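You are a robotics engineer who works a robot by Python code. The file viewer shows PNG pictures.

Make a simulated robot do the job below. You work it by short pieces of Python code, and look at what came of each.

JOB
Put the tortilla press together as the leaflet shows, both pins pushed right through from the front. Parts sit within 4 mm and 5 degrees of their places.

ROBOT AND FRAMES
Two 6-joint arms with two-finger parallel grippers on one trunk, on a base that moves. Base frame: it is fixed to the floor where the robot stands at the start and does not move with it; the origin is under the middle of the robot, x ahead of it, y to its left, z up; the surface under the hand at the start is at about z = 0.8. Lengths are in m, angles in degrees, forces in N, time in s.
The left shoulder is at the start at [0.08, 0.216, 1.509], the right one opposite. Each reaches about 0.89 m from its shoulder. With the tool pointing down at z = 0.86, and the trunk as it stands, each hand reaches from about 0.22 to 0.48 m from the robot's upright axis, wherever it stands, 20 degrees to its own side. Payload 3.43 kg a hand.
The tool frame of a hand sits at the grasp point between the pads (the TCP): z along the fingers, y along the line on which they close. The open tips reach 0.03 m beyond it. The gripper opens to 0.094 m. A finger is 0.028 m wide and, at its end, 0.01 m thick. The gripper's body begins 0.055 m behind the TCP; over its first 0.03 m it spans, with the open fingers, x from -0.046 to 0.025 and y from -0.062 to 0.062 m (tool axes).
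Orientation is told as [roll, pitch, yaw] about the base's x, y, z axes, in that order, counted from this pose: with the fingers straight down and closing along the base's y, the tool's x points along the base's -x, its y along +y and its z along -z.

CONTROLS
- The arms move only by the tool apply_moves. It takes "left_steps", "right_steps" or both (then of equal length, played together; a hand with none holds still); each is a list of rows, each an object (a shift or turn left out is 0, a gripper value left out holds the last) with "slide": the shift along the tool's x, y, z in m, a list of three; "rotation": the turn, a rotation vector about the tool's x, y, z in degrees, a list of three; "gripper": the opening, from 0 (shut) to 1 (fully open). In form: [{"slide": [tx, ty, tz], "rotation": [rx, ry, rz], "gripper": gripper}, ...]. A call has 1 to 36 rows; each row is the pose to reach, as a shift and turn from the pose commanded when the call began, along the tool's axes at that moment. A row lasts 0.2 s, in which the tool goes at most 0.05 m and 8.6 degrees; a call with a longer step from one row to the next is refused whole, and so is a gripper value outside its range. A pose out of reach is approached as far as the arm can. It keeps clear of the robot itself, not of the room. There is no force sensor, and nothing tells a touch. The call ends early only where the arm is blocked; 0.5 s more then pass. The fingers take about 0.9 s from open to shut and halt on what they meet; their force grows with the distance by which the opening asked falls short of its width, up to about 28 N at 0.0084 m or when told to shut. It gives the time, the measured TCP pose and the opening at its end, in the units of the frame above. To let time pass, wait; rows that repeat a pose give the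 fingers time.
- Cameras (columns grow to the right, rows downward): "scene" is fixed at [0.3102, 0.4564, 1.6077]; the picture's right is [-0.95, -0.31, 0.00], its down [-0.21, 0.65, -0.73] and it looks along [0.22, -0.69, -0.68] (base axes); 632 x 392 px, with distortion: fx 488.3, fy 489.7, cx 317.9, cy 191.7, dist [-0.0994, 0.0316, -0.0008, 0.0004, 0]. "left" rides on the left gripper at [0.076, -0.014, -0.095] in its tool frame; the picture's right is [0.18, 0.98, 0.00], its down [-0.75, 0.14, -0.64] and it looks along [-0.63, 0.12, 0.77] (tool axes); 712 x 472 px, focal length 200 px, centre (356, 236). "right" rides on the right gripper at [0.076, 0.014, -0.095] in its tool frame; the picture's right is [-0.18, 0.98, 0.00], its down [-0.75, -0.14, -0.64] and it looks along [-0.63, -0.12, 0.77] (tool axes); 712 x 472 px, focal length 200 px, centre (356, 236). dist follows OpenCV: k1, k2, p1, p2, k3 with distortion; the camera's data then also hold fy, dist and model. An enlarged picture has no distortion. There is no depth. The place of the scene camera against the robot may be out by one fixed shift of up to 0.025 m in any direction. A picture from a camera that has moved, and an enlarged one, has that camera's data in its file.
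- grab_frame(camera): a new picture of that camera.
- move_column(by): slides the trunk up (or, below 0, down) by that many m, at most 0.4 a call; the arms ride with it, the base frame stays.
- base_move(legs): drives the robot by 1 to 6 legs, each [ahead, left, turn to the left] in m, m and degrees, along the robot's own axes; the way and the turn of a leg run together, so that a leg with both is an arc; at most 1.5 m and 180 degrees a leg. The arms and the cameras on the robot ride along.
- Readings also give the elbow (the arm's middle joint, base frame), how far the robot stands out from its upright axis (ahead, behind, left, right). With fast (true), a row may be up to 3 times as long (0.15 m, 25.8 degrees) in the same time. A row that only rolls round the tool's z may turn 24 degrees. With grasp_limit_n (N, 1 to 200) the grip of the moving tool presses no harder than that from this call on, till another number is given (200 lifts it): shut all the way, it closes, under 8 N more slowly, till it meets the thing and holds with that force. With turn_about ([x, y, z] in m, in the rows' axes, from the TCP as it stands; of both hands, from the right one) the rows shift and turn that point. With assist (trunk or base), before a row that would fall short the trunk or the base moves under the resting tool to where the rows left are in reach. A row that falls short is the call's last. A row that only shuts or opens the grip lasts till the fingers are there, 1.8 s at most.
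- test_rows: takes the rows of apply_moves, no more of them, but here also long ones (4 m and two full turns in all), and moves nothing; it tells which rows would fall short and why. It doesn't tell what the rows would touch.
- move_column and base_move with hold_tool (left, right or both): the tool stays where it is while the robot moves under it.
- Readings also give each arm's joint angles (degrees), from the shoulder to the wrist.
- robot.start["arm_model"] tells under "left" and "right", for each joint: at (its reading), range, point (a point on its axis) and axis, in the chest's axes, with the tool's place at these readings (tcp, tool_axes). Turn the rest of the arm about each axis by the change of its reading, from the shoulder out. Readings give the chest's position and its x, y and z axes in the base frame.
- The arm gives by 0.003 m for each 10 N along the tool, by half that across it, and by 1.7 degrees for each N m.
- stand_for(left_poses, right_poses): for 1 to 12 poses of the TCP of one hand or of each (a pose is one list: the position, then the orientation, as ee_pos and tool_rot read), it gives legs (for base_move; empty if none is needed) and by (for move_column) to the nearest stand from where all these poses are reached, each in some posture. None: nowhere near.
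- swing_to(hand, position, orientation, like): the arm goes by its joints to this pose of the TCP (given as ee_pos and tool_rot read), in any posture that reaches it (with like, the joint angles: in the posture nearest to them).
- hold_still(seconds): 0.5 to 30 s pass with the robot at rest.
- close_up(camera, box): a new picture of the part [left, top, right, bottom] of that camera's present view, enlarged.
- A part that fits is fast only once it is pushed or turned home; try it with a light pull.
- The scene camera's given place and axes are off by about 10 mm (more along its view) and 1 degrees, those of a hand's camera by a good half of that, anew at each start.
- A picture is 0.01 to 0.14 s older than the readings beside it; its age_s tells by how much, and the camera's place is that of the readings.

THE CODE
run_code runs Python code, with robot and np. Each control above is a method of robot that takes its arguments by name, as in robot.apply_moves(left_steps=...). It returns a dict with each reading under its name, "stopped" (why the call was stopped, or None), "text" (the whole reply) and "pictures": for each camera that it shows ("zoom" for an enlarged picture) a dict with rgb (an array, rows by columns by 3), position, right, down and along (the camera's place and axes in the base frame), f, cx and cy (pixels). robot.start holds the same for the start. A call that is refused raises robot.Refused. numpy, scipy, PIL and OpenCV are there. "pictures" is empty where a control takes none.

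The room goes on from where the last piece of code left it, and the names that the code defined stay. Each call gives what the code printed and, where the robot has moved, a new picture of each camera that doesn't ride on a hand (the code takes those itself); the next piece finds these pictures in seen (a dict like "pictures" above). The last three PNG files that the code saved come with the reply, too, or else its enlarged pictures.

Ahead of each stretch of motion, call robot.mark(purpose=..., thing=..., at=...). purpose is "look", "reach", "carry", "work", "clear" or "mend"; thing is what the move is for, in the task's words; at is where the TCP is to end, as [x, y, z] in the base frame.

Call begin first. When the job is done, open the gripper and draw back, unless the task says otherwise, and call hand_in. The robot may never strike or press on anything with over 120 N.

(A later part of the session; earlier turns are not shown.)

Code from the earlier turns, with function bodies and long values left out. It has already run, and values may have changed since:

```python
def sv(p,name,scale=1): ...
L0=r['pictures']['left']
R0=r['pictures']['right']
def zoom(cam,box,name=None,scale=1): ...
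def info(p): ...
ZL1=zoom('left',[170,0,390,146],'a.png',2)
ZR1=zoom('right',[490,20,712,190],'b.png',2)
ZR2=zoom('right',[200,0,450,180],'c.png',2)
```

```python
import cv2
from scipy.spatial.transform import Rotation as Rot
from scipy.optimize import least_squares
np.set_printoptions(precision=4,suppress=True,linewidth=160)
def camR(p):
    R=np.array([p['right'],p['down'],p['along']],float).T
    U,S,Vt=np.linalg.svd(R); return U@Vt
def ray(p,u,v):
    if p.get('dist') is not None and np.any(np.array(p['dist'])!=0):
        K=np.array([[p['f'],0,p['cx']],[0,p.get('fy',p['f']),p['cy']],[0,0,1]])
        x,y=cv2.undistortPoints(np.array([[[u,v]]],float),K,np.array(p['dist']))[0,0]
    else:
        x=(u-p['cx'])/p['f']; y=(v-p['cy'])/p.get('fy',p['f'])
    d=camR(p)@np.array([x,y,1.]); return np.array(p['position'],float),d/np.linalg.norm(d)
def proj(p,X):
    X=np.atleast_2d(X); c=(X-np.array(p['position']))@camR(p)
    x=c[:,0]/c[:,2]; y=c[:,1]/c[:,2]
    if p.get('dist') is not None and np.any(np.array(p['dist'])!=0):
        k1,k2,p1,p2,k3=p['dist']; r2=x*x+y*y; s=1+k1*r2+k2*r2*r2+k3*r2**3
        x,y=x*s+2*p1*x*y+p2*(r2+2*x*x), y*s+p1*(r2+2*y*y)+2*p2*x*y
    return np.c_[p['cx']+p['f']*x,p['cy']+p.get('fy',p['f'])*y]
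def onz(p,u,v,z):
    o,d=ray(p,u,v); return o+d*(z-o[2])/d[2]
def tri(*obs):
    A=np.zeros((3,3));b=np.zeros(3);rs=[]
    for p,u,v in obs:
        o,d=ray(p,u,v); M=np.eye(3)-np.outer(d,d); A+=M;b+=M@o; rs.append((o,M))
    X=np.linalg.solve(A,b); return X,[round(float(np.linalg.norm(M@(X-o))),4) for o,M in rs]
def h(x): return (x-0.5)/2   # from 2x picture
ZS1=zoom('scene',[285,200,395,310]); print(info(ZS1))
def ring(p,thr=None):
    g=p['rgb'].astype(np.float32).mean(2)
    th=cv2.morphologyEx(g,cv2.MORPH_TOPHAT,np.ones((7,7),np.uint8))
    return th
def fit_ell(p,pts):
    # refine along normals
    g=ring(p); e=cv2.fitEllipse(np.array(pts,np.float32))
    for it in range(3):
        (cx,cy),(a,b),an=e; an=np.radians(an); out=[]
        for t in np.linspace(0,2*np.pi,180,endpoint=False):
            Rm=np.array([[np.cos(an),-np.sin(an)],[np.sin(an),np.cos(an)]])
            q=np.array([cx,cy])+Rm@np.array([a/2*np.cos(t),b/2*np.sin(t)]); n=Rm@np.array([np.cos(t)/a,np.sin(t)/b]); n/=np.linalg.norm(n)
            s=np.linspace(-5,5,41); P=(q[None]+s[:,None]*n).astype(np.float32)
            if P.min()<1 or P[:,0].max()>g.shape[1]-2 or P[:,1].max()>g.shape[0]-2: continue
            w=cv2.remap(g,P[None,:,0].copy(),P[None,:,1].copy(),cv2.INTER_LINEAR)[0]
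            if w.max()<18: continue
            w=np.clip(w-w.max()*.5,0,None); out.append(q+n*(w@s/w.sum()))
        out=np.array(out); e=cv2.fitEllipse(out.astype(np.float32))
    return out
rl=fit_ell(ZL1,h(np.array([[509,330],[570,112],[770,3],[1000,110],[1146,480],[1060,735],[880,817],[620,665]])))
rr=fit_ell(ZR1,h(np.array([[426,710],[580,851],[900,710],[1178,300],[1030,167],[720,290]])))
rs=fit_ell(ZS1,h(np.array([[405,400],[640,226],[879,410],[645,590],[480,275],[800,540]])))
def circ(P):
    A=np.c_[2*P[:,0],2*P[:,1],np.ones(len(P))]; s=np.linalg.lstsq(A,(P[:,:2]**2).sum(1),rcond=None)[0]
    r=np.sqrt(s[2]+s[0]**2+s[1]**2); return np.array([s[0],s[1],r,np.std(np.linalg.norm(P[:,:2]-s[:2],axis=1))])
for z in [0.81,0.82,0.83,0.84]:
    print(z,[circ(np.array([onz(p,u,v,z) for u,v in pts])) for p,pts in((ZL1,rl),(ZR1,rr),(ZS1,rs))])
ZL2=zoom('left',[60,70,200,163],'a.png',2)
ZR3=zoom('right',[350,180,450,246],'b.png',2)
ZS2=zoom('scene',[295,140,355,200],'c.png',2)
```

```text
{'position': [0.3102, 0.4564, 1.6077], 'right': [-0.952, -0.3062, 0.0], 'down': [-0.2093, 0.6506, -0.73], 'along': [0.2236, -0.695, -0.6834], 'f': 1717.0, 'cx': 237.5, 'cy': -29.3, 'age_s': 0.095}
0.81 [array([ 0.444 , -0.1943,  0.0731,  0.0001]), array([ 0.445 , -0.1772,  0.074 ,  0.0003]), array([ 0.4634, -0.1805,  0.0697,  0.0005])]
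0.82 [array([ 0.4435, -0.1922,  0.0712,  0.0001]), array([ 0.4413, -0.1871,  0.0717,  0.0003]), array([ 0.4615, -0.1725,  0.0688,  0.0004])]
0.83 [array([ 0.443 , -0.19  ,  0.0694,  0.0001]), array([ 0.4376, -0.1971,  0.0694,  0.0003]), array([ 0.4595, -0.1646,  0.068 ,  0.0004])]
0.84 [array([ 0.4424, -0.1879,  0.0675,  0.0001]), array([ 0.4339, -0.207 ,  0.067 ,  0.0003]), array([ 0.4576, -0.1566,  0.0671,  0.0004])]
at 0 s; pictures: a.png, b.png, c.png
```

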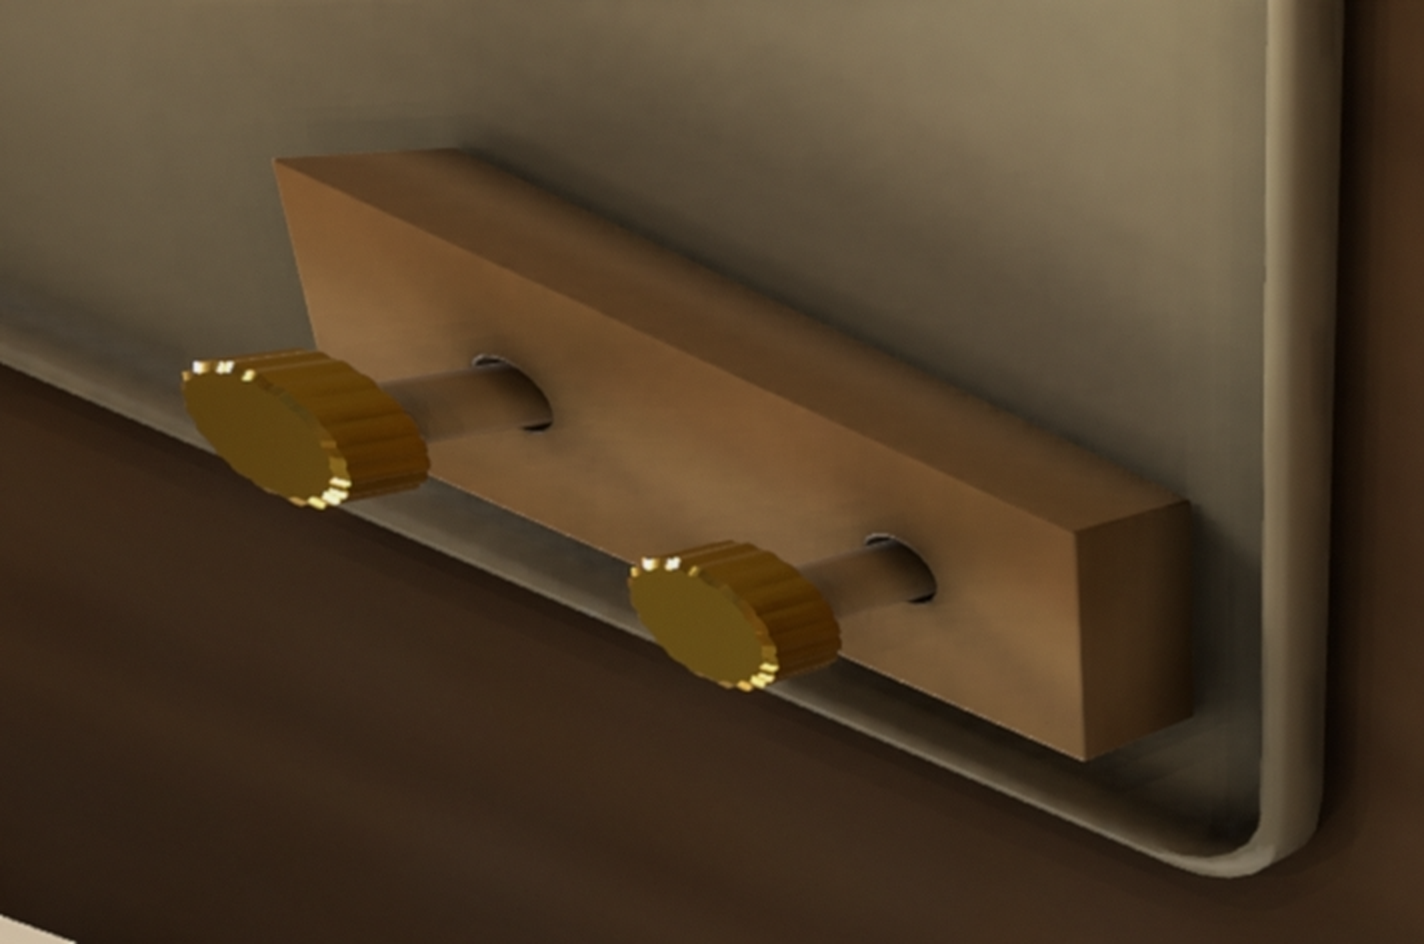

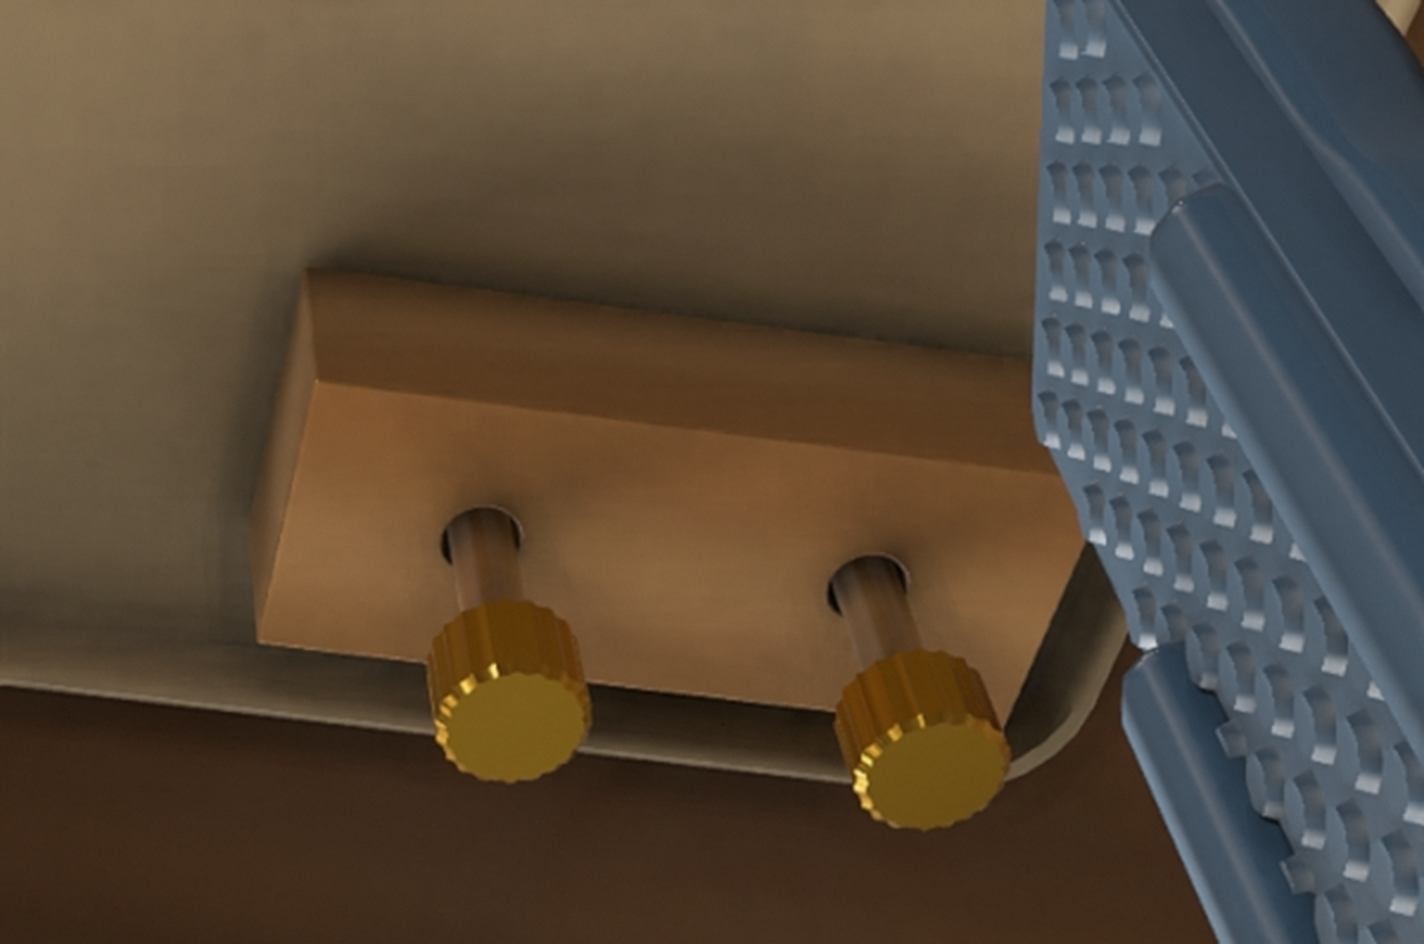

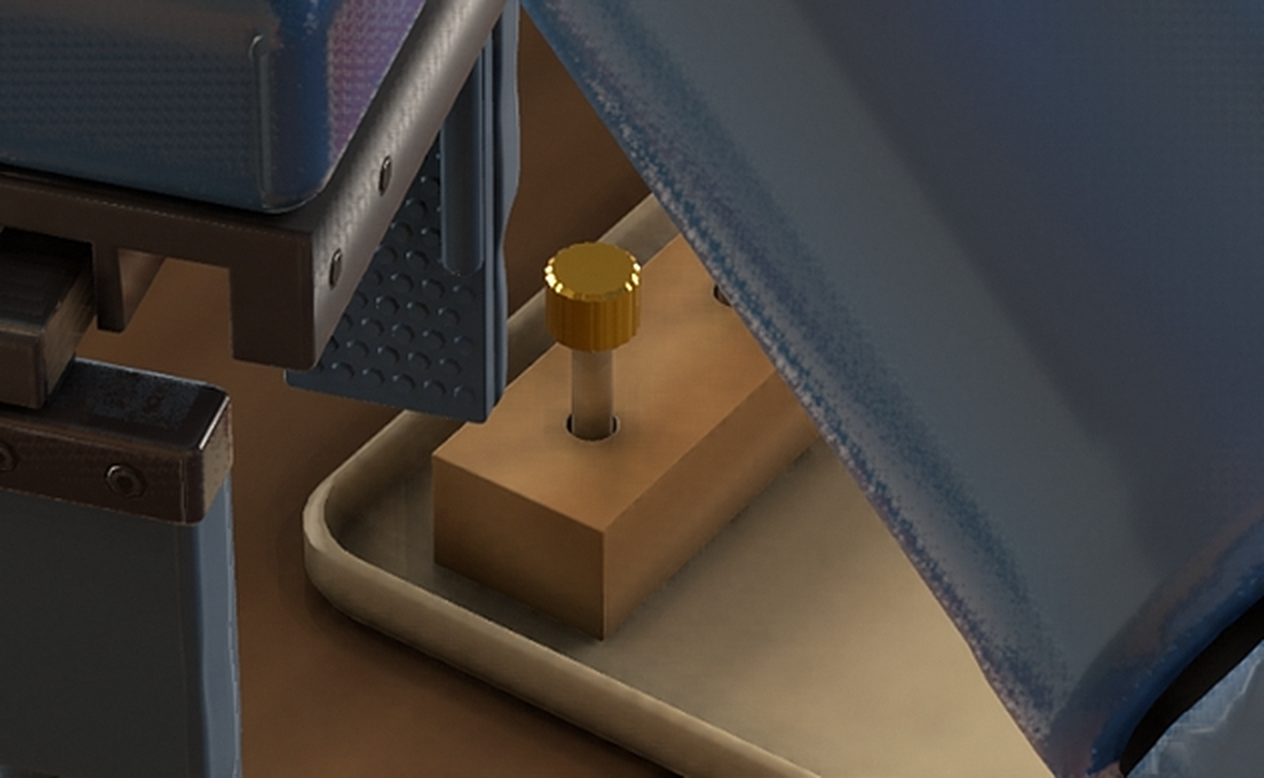

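```python
def T2(*obs): return tri(*[(p,h(u),h(v)) for p,u,v in obs])
print('pin A top (left one, +y)',T2((ZL2,700,624),(ZR3,932,775)), T2((ZL2,700,624),(ZR3,932,775),(ZS2,593,268)))
print('pin B top',T2((ZL2,262,435),(ZR3,512,725)))
print('hole A',T2((ZL2,899,568),(ZR3,868,587)))
print('hole B',T2((ZL2,512,393),(ZR3,482,538)))
print('block corner',T2((ZL2,274,159),(ZR3,317,380)), T2((ZL2,458,149),(ZR3,307,268)))
print('block corner L/S',T2((ZL2,1076,533),(ZS2,604,531)), T2((ZL2,1188,502),(ZS2,604,640)),T2((ZL2,1086,760),(ZS2,435,455)))
print('low wall front corner',T2((ZL1,1322,677),(ZR1,1362,558)), T2((ZL1,1322,677),(ZR1,1362,558),(ZS1,474,660)))
print('low wall back corner',T2((ZL1,1235,848),(ZR1,1155,748)))
print('post wall back corner',T2((ZL1,142,183),(ZR1,380,611)))
print('disc/bracket',T2((ZL1,1108,758),(ZR1,965,707)),T2((ZL1,1190,577),(ZR1,1143,520)))
for nm,(u,v) in dict(ridge_near_l=(677,229),ridge_near_r=(748,238),ridge_far_l=(674,563),ridge_far_r=(733,571),eye_l=(660,860),eye_r=(737,868)).items():
    print(nm,[onz(ZR2,h(u),h(v),z) for z in (0.82,0.83,0.84)])
ZS3=zoom('scene',[400,145,490,210],'a.png',2)
ZS4=zoom('scene',[295,265,345,305],'b.png',2)
ZS5=zoom('scene',[215,205,285,270],'c.png',2)
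```

```text
pin A top (left one, +y) (array([ 0.5569, -0.4342,  0.8693]), [0.0019, 0.0019]) (array([ 0.5714, -0.4328,  0.854 ]), [0.0161, 0.0038, 0.0154])
pin B top (array([ 0.5409, -0.4822,  0.8689]), [0.0023, 0.0023])
hole A (array([ 0.5566, -0.4339,  0.832 ]), [0.0021, 0.0021])
hole B (array([ 0.5406, -0.4817,  0.8317]), [0.0024, 0.0024])
block corner (array([ 0.5141, -0.4991,  0.8313]), [0.0024, 0.0024]) (array([ 0.5142, -0.4987,  0.8039]), [0.0024, 0.0024])
block corner L/S (array([ 0.6017, -0.5161,  0.6943]), [0.0073, 0.0073]) (array([ 0.5965, -0.5019,  0.6766]), [0.0077, 0.0077]) (array([ 0.6549, -0.5453,  0.6795]), [0.0026, 0.0026])
low wall front corner (array([ 0.4587, -0.074 ,  0.8397]), [0.0015, 0.0015]) (array([ 0.4663, -0.0666,  0.8313]), [0.0087, 0.0068, 0.0119])
low wall back corner (array([ 0.4988, -0.087 ,  0.8396]), [0.0012, 0.0012])
post wall back corner (array([ 0.4212, -0.3071,  0.8645]), [0.002, 0.002])
disc/bracket (array([ 0.4871, -0.1221,  0.8244]), [0.0016, 0.0016]) (array([ 0.4469, -0.1082,  0.8235]), [0.0012, 0.0012])
ridge_near_l [array([ 0.299 , -0.5296,  0.82  ]), array([ 0.2999, -0.5283,  0.83  ]), array([ 0.3008, -0.5271,  0.84  ])]
ridge_near_r [array([ 0.3031, -0.5151,  0.82  ]), array([ 0.3039, -0.5144,  0.83  ]), array([ 0.3047, -0.5136,  0.84  ])]
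ridge_far_l [array([ 0.3564, -0.5485,  0.82  ]), array([ 0.3555, -0.5466,  0.83  ]), array([ 0.3545, -0.5448,  0.84  ])]
ridge_far_r [array([ 0.3607, -0.5345,  0.82  ]), array([ 0.3597, -0.5332,  0.83  ]), array([ 0.3586, -0.5318,  0.84  ])]
eye_l [array([ 0.4266, -0.5751,  0.82  ]), array([ 0.4234, -0.5724,  0.83  ]), array([ 0.4202, -0.5697,  0.84  ])]
eye_r [array([ 0.4331, -0.5535,  0.82  ]), array([ 0.4296, -0.5515,  0.83  ]), array([ 0.4262, -0.5495,  0.84  ])]
at 0 s; pictures: a.png, b.png, c.png
```

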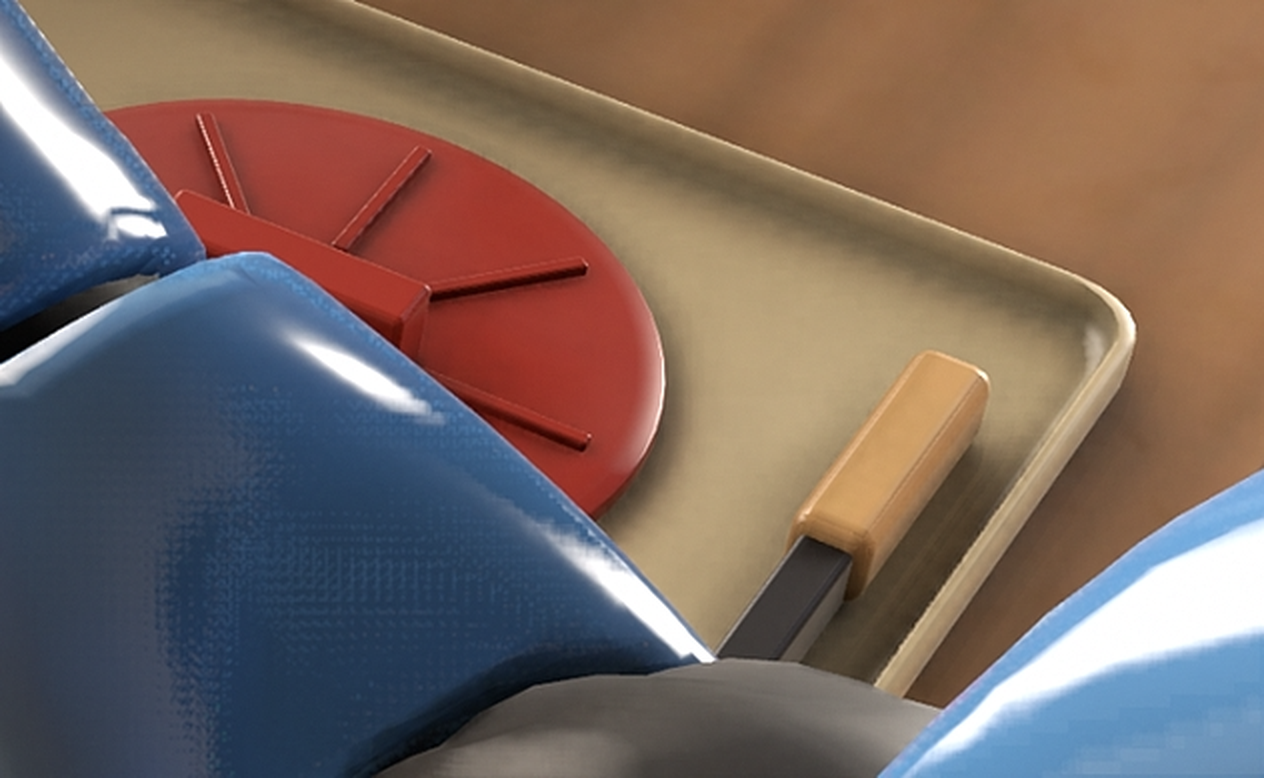

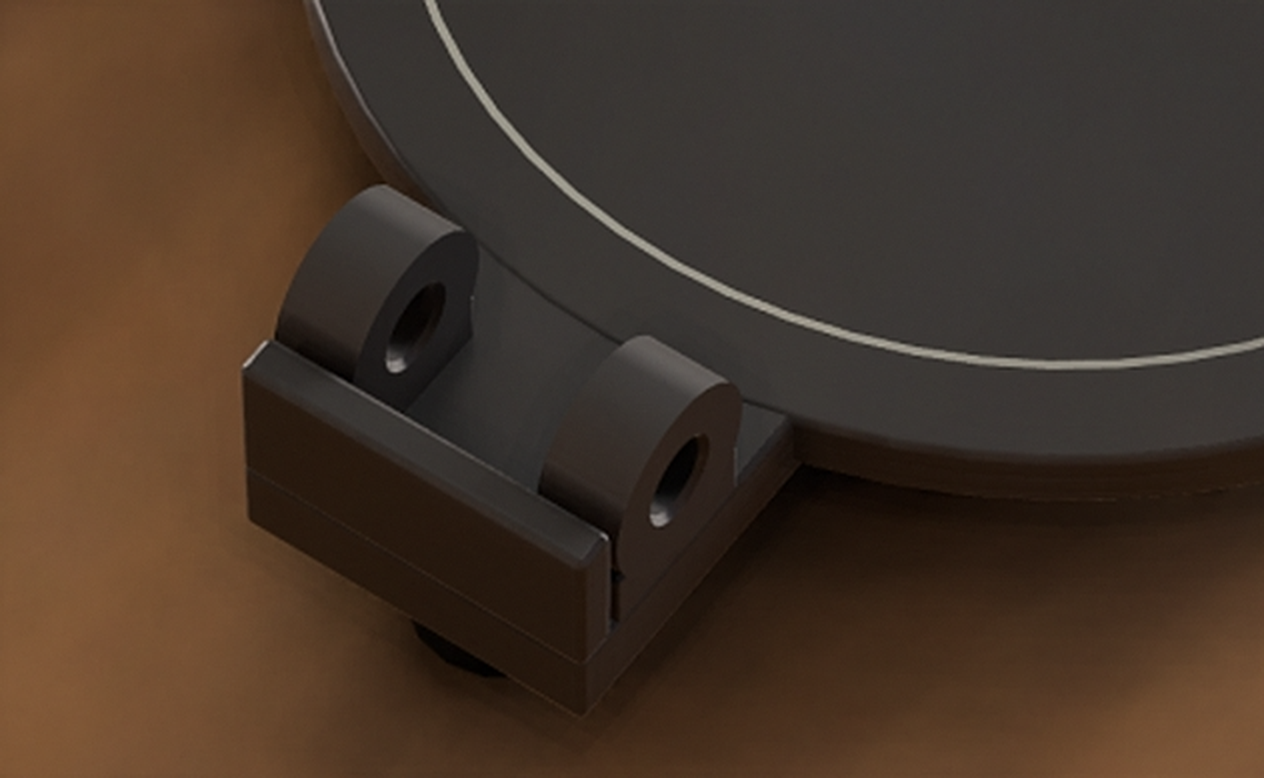

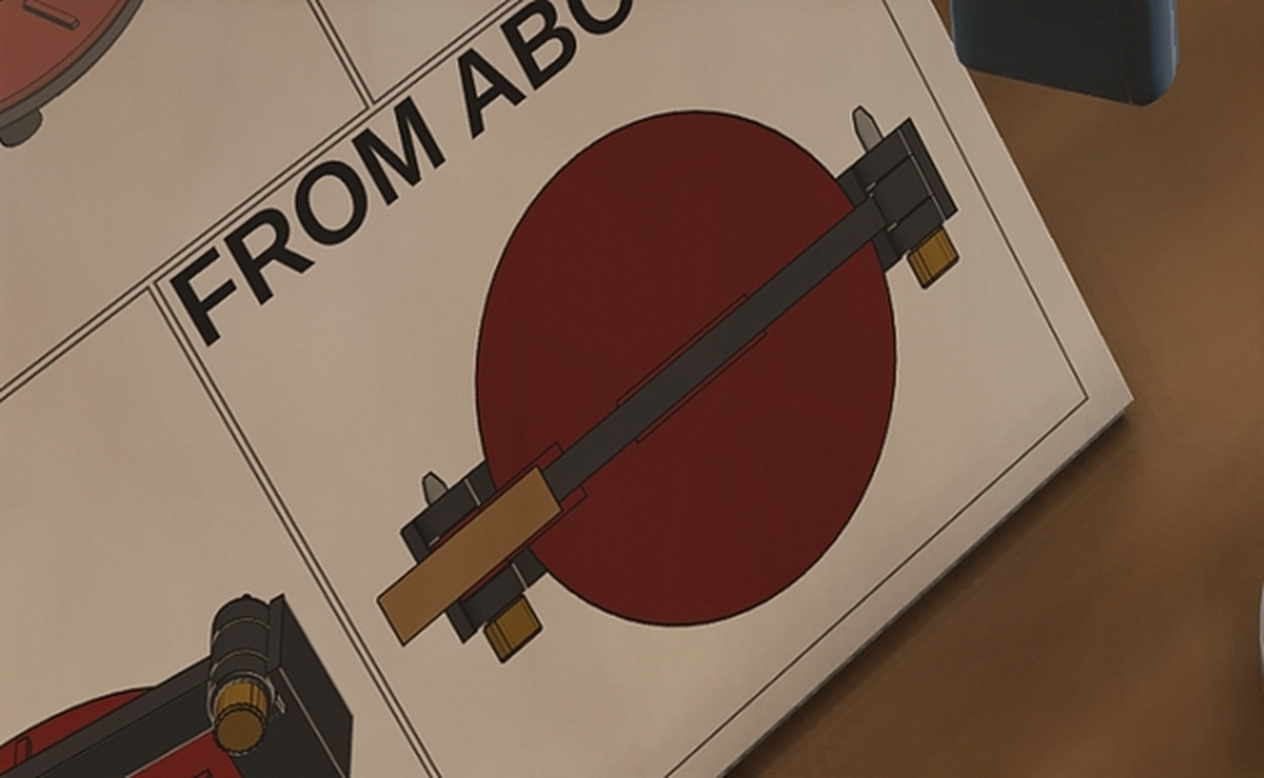

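```python
import time
ZRf=zoom('right',[230,140,510,326],'a.png',2)
ZLf=zoom('left',[220,140,500,326],'b.png',2)
ZSf=zoom('scene',[250,120,340,220],'c.png',2)
S0=robot.start['pictures']['scene']
for nm,(u,v,z) in dict(leafBR=(291,238,.8),leafBL=(142,376,.8),edge1=(370,388,.8),edge2=(437,288,.8),edge3=(530,142,.8),trayc=(487,170,.815),trayc2=(300,182,.815),handle_end=(473,177,.828),handle_in=(462,189,.828)).items():
    print(nm,onz(S0,u,v,z))
```

```text
leafBR [ 0.5852 -0.2053  0.8   ]
leafBL [0.7242 0.1806 0.8   ]
edge1 [0.3389 0.0755 0.8   ]
edge2 [ 0.2591 -0.1687  0.8   ]
edge3 [ 0.0763 -0.736   0.8   ]
trayc [ 0.1877 -0.5563  0.815 ]
trayc2 [ 0.6214 -0.3691  0.815 ]
handle_end [ 0.2213 -0.5019  0.828 ]
handle_in [ 0.243  -0.4498  0.828 ]
at 0 s; pictures: a.png, b.png, c.png
```

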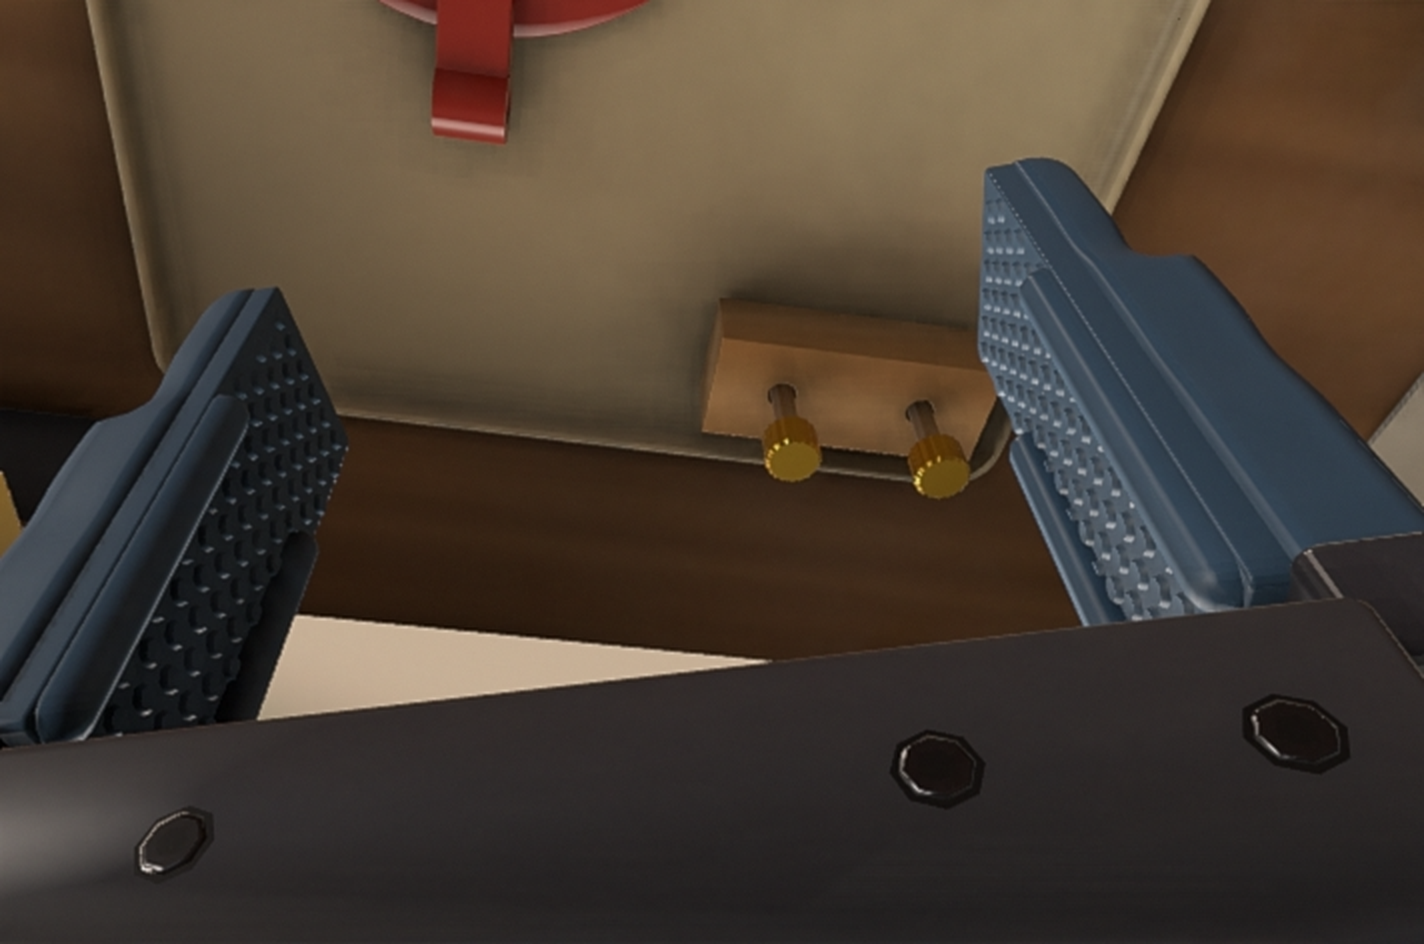

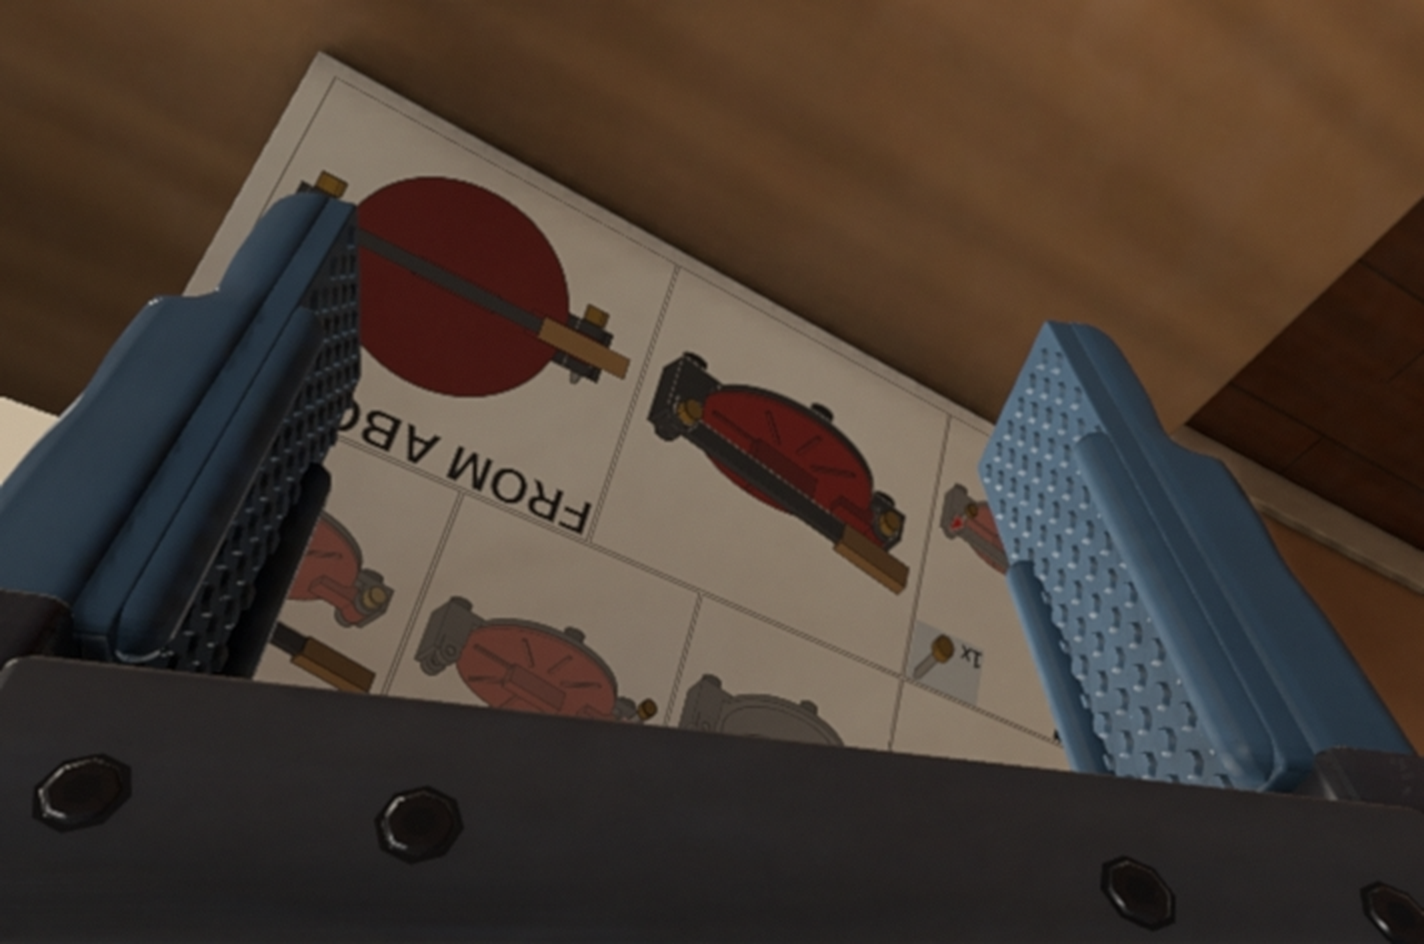

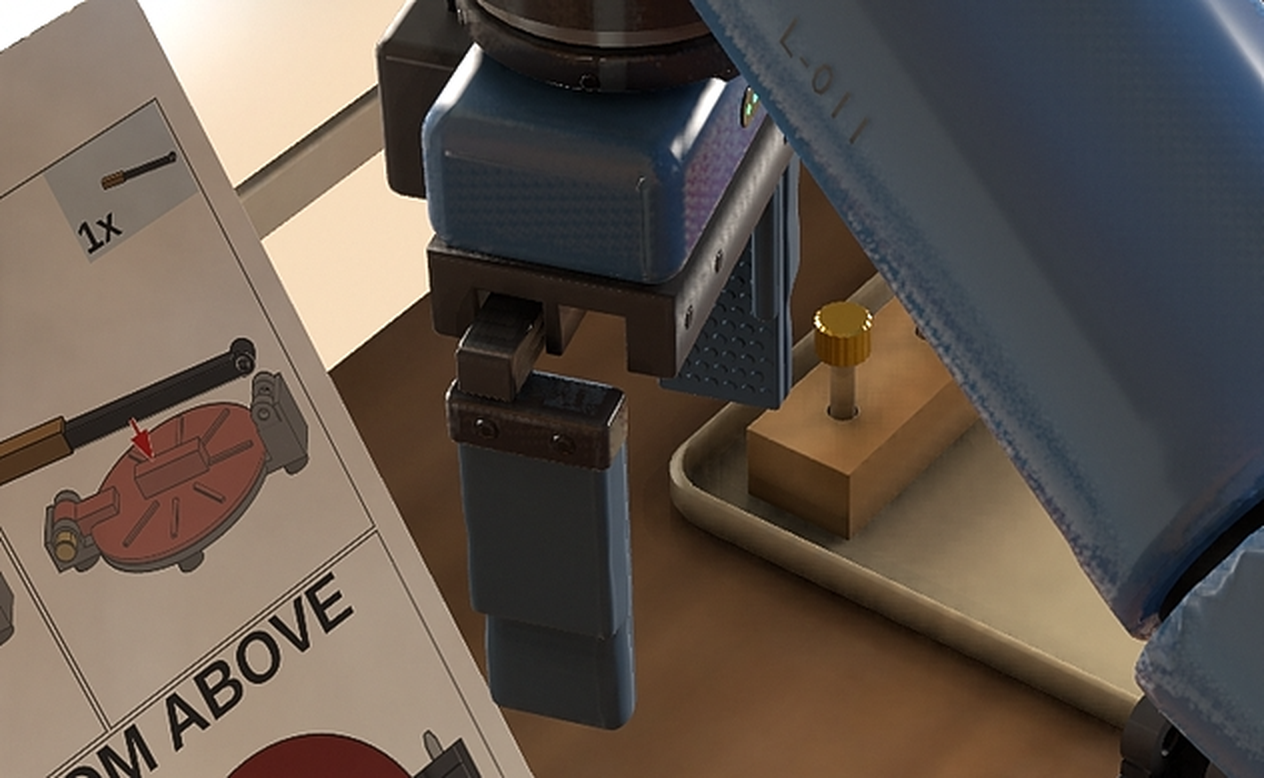

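```python
R0T=np.diag([-1.,1,-1])
def rpy2R(r): return Rot.from_euler('xyz',r,degrees=True).as_matrix()@R0T
def R2rpy(R): return Rot.from_matrix(R@R0T).as_euler('xyz',degrees=True)
def pose(r,hand): return np.array(r[hand+'_ee_pos'],float),rpy2R(r[hand+'_tool_rot'])
for hand,Z in(('right',ZRf),('left',ZLf)):
    p,R=pose(robot.start,hand)
    P=np.array([[sx*.014,sy*.047,.03] for sy in(-1,1) for sx in (1,-1)])
    print(hand,proj(Z,p+P@R.T)*2+.5)
    print(' cam in tool',R.T@(Z['position']-p)); print(R.T@camR(Z))
    print(Z['position'].tolist(),Z['right'].tolist())
p,R=pose(robot.start,'left'); print(proj(ZSf,p+P@R.T)*2+.5)
r=robot.grab_frame(camera='right'); print(r['text'])
```

```text
right [[305.2932 304.8827]
 [375.2519 459.2534]
 [992.8121 186.0429]
 [986.3737 365.9901]]
 cam in tool [ 0.0757  0.0123 -0.0955]
[[-0.1844 -0.7539 -0.6306]
 [ 0.9829 -0.142  -0.1176]
 [-0.0009 -0.6415  0.7671]]
[0.3276, -0.492, 1.1275] [0.1844, 0.9828, -0.0009]
left [[ 363.2842  183.0162]
 [ 367.3564  362.5632]
 [1046.6236  300.3021]
 [ 975.0256  454.4489]]
 cam in tool [ 0.0753 -0.0152 -0.0962]
[[ 0.1832 -0.7528 -0.6322]
 [ 0.9831  0.1398  0.1185]
 [-0.0008 -0.6432  0.7657]]
[0.4228, -0.1101, 1.2048] [-0.1832, 0.9831, 0.0008]
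[[893.7631 375.3984]
 [769.9936 349.7223]
 [755.2575 668.9153]
 [621.955  638.5975]]
taken
at 0 s; pictures: none, as the robot has not moved
```

```python
from scipy.spatial.transform import Slerp, RotationSpline
from scipy.interpolate import CubicSpline, PchipInterpolator
CMD={hd:pose(robot.start,hd) for hd in('left','right')}
CMD['left']=(CMD['left'][0],rpy2R([0,0,0])); CMD['right']=(CMD['right'][0],rpy2R([0,0,0]))
GR={'left':1.0,'right':1.0}
def Rz(a): return Rot.from_euler('z',a,degrees=True).as_matrix()
def tool(yaw,pitch=0,roll=0):
    # pitch>0: fingers lean forward along heading yaw; roll about the tool z
    return Rz(yaw)@Rot.from_euler('y',-pitch,degrees=True).as_matrix()@R0T@Rz(roll)
def dense(start,wps,smooth=True):
    pts=[start]+list(wps); P=np.array([p for p,R in pts]); Rs=Rot.from_matrix([R for p,R in pts])
    d=[max(np.linalg.norm(P[i+1]-P[i])/0.05,np.degrees((Rs[i].inv()*Rs[i+1]).magnitude())/8.6,1e-3) for i in range(len(P)-1)]
    t=np.r_[0,np.cumsum(d)]; s=np.linspace(0,t[-1],600)
    Pd=PchipInterpolator(t,P)(s) if (smooth and len(P)>2) else np.array([np.interp(s,t,P[:,k]) for k in range(3)]).T
    return Pd,Slerp(t,Rs)(s)
def plan(hand,wps,n=None,vmax=0.04,wmax=8.0,grip=None,gspan=(0,1),smooth=True,ramp=0.25):
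    Pd,Rd=dense(CMD[hand],wps,smooth)
    c=np.maximum(np.linalg.norm(np.diff(Pd,axis=0),axis=1)/vmax,np.degrees((Rd[:-1].inv()*Rd[1:]).magnitude())/wmax)
    c=np.r_[0,np.cumsum(c+1e-9)]
    if n is None: n=max(2,int(np.ceil(c[-1]/(1-ramp))))
    u=np.linspace(0,1,1001); v=np.minimum(1,np.minimum(u,1-u)/ramp); S=np.cumsum(v); S=(S-S[0])/(S[-1]-S[0])
    idx=np.interp(np.interp(np.arange(1,n+1)/n,u,S)*c[-1],c,np.arange(len(c)))
    Pn=np.array([np.interp(idx,np.arange(len(c)),Pd[:,k]) for k in range(3)]).T; Rn=Slerp(np.arange(len(c)),Rd)(np.clip(idx,0,len(c)-1)).as_matrix()
    p0,R0_=CMD[hand]; rows=[]
    for i in range(n):
        row={'slide':(R0_.T@(Pn[i]-p0)).round(5).tolist(),'rotation':Rot.from_matrix(R0_.T@Rn[i]).as_rotvec(degrees=True).round(3).tolist()}
        if grip is not None:
            w=np.clip(((i+1)/n-gspan[0])/(gspan[1]-gspan[0]),0,1); row['gripper']=float(round(GR[hand]+(grip-GR[hand])*w,4))
        rows.append(row)
    return rows
LOG=[]
def commit(hand,rows):
    p0,R0_=CMD[hand]; rw=rows[-1]
    CMD[hand]=(p0+R0_@np.array(rw.get('slide',[0,0,0])),R0_@Rot.from_rotvec(rw.get('rotation',[0,0,0]),degrees=True).as_matrix())
    for rw in rows:
        if 'gripper' in rw: GR[hand]=rw['gripper']
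def go(left=None,right=None,**kw):
    global LAST
    a={}
    if left: a['left_steps']=left
    if right: a['right_steps']=right
    r=robot.apply_moves(**a,**kw); LAST=r; LOG.append(r['text'])
    if left: commit('left',left)
    if right: commit('right',right)
    print('t',r['time_s'],'stopped',r['stopped'])
    for hd in (['left'] if left else [])+(['right'] if right else []):
        p,R=pose(r,hd); print(hd,p,r[hd+'_tool_rot'],'open',r[hd+'_opening'],'err mm',((p-CMD[hd][0])*1000).round(1),'deg',Rot.from_matrix(R@CMD[hd][1].T).as_rotvec(degrees=True).round(2),r[hd+'_joint angles'])
    return r
RL=tool(-62,58); camL=np.array([0.32,0.20,0.94]); pL=camL-RL@np.array([0.076,-0.014,-0.095]); print(pL,pL-0.205*RL[:,2])
lrows=plan('left',[(np.array([0.44,0.06,1.07]),tool(-30,30)),(pL,RL)],n=16)
rrows=plan('right',[(np.array([0.331,-0.532,0.93]),tool(-18.2))],n=16,grip=0.5)
print(robot.test_rows(left_steps=lrows,right_steps=rrows)['text'])
```

```text
[0.3891 0.0999 0.9541] [0.3075 0.2534 1.0627]
every row is in reach
at 0 s; pictures: scene
```

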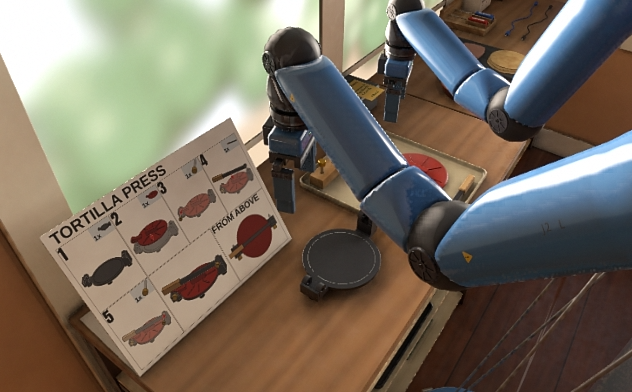

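```python
C0=np.array([0.441,-0.191,0]); A=Rz(-18)[:,0]; B=Rz(-18)[:,1]
def ab(X): X=np.asarray(X); return np.array([(X-C0)@A,(X-C0)@B,X[2]])
for nm,(u,v,z) in dict(corner=(865,157,.8),corner2=(685,335,.8),cab=(840,200,0),cab2=(915,277,0),cabtop=(1040,0,0),wallfoot=(770,378,0)).items():
    X=onz(L0,u/1.5,v/1.5,z); print(nm,X,ab(X))
ZR4=zoom('right',[510,185,712,319],'a.png',2)
ZS6=zoom('scene',[365,55,435,130],'b.png',2)
ZS7=zoom('scene',[130,140,300,310],'c.png',2)
ZL3=zoom('left',[0,0,120,80])
```

```text
corner [0.4011 0.2686 0.8   ] [-0.18    0.4248  0.8   ]
corner2 [0.6701 0.1932 0.8   ] [0.0992 0.4362 0.8   ]
cab [0.4882 1.0439 0.    ] [-0.3367  1.189   0.    ]
cab2 [0.6907 1.6135 0.    ] [-0.3201  1.7933  0.    ]
cabtop [-0.0235  1.164   0.    ] [-0.8605  1.1452  0.    ]
wallfoot [1.3486 1.413  0.    ] [0.3675 1.806  0.    ]
at 0 s; pictures: a.png, b.png, c.png
```

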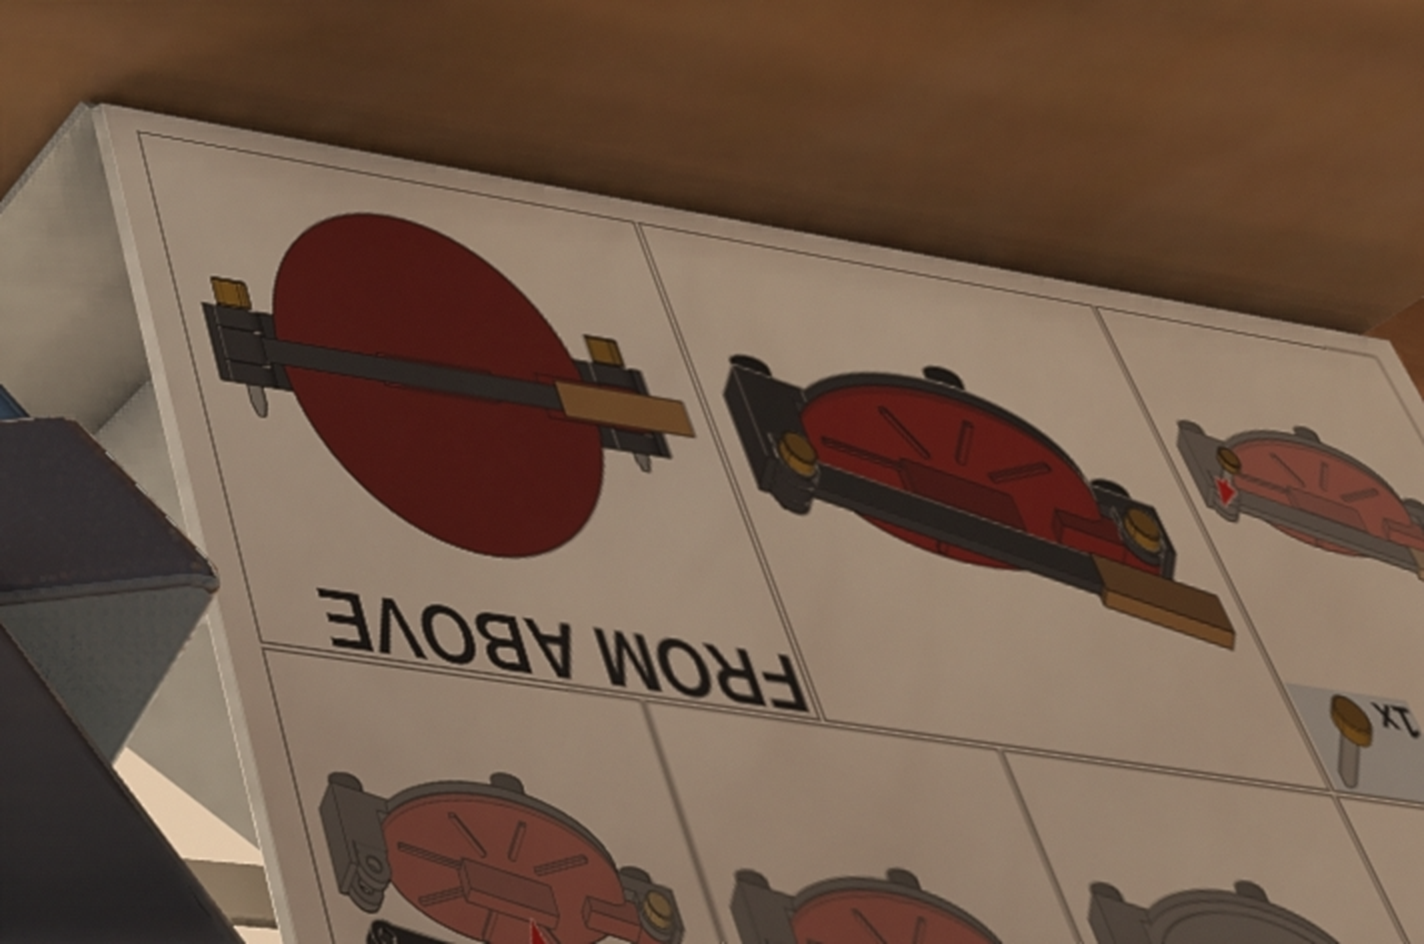

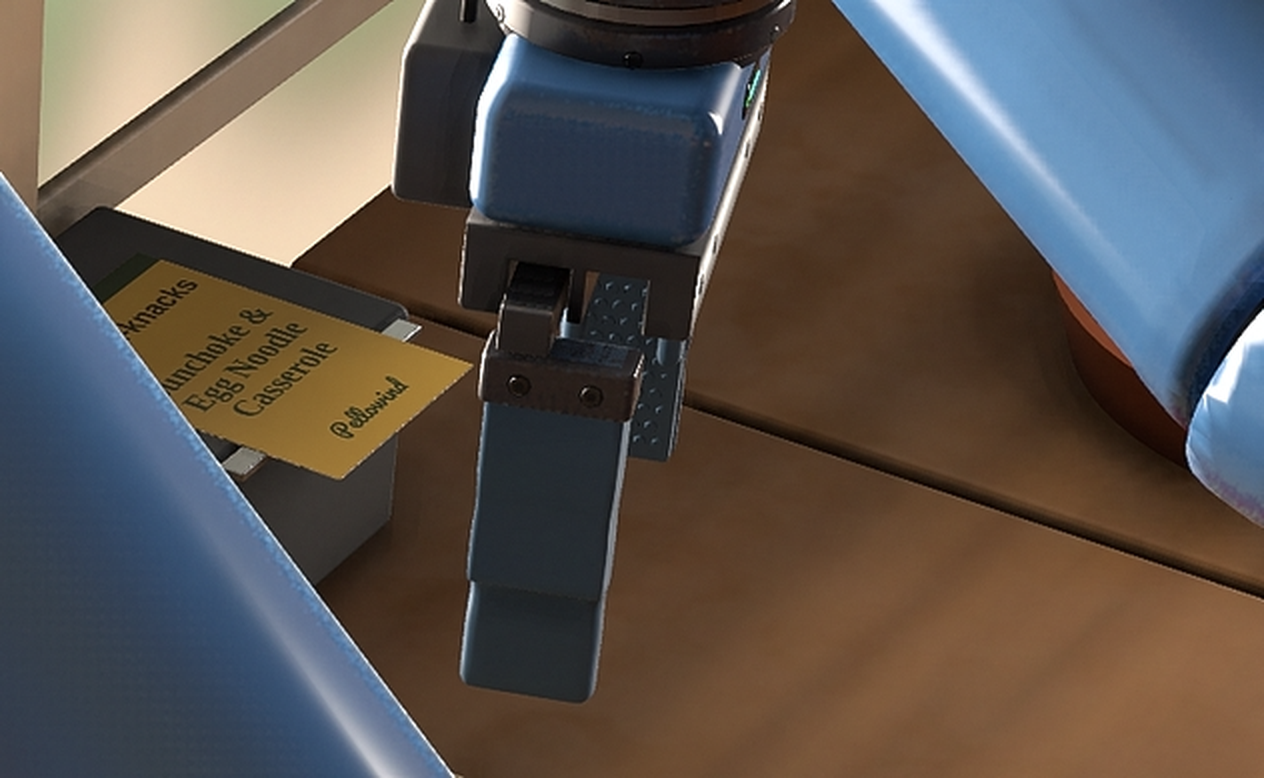

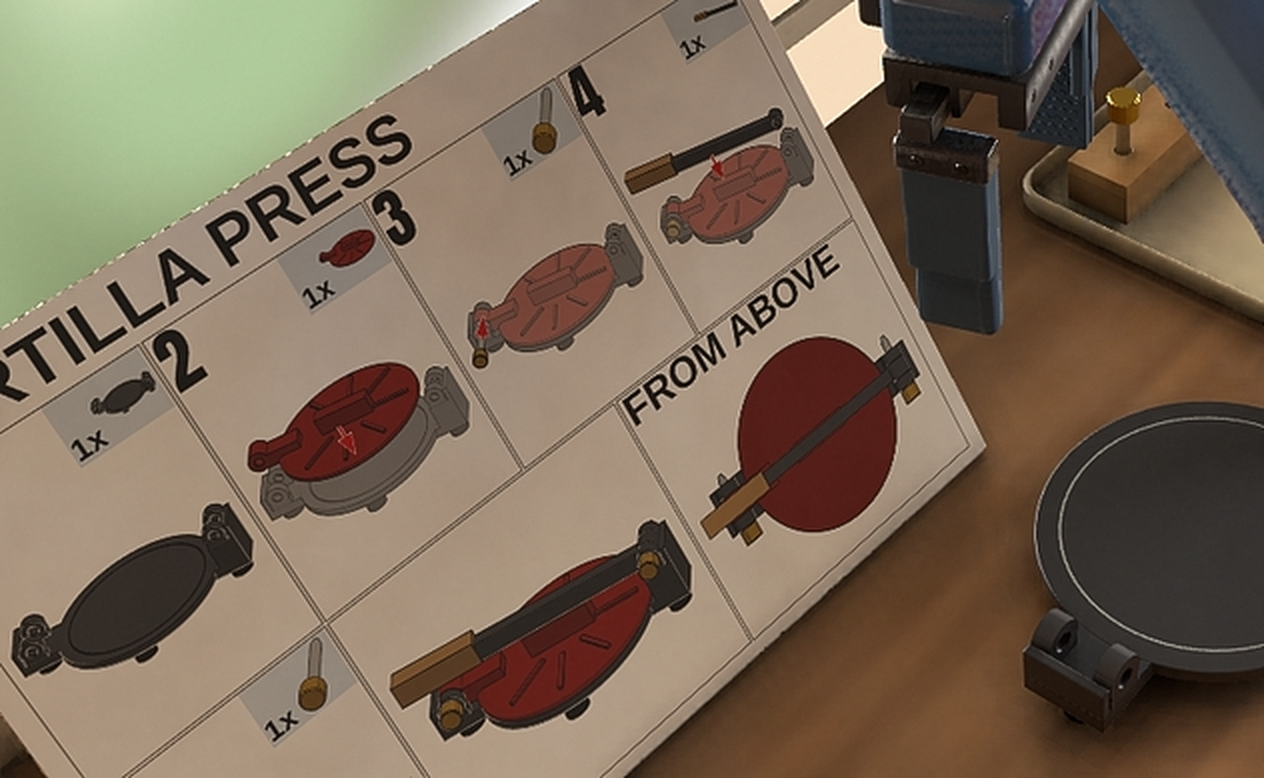

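```python
START=robot.start
robot.mark(purpose='reach',thing='lid of the tortilla press',at=[0.331,-0.532,0.847])
r1=go(lrows,rrows)
print(r1['text'])
L1=robot.grab_frame(camera='left')['pictures']['left']; sv(L1,'a.png',2)
R1=robot.grab_frame(camera='right')['pictures']['right']; sv(R1,'b.png',2)
for hand,Z in(('right',R1),('left',L1)):
    p,R=pose(r1,hand); print(hand,' cam in tool',R.T@(Z['position']-p)); print(R.T@camR(Z))
```

```text
t 3.7 stopped None
left [0.3884 0.0981 0.9557] [0.0, -57.8, -61.9] open 0.094 err mm [-0.7 -1.8  1.6] deg [0.18 0.09 0.1 ] [9.1, -18.1, 0.0, 98.8, 59.1, -69.0, -87.9]
right [ 0.33   -0.5335  0.93  ] [0.1, -0.1, -18.0] open 0.0472 err mm [-1.  -1.5  0. ] deg [ 0.06 -0.13  0.2 ] [51.9, 7.5, 0.0, 85.8, 0.2, -93.3, -33.8]
time_s: 3.7
left_ee_pos: [0.3884, 0.0981, 0.9557]
left_tool_rot: [0.0, -57.8, -61.9]
left_opening: 0.094
left_joint angles: [9.1, -18.1, 0.0, 98.8, 59.1, -69.0, -87.9]
left_elbow: [0.0039, 0.2019, 1.1512]
right_ee_pos: [0.33, -0.5335, 0.93]
right_tool_rot: [0.1, -0.1, -18.0]
right_opening: 0.0472
right_joint angles: [51.9, 7.5, 0.0, 85.8, 0.2, -93.3, -33.8]
right_elbow: [0.1314, -0.2783, 1.1542]
left joints allow a turn about the tool's z of: [80.0, -260.0]
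right joints allow a turn about the tool's z of: [200.0, -130.0]
trunk travel left (down, up): [-0.84, 0.0]
robot x, y, heading: [0.003, 0.0032, 0.1]
stands out: [0.455, 0.332, 0.316, 0.587]
chest position: [0.0003, 0.0001, 1.5072]
chest axes: [[1.0, 0.0, -0.0002], [0.0, 1.0, 0.0001], [0.0002, -0.0001, 1.0]]
right  cam in tool [ 0.0761  0.0154 -0.0962]
[[-0.1851 -0.7531 -0.6313]
 [ 0.9827 -0.1418 -0.119 ]
 [ 0.0001 -0.6424  0.7663]]
left  cam in tool [ 0.076  -0.0139 -0.0943]
[[ 0.1861 -0.7512 -0.6333]
 [ 0.9825  0.1431  0.119 ]
 [ 0.0013 -0.6444  0.7647]]
at 4 s; pictures: scene, a.png, b.png
```

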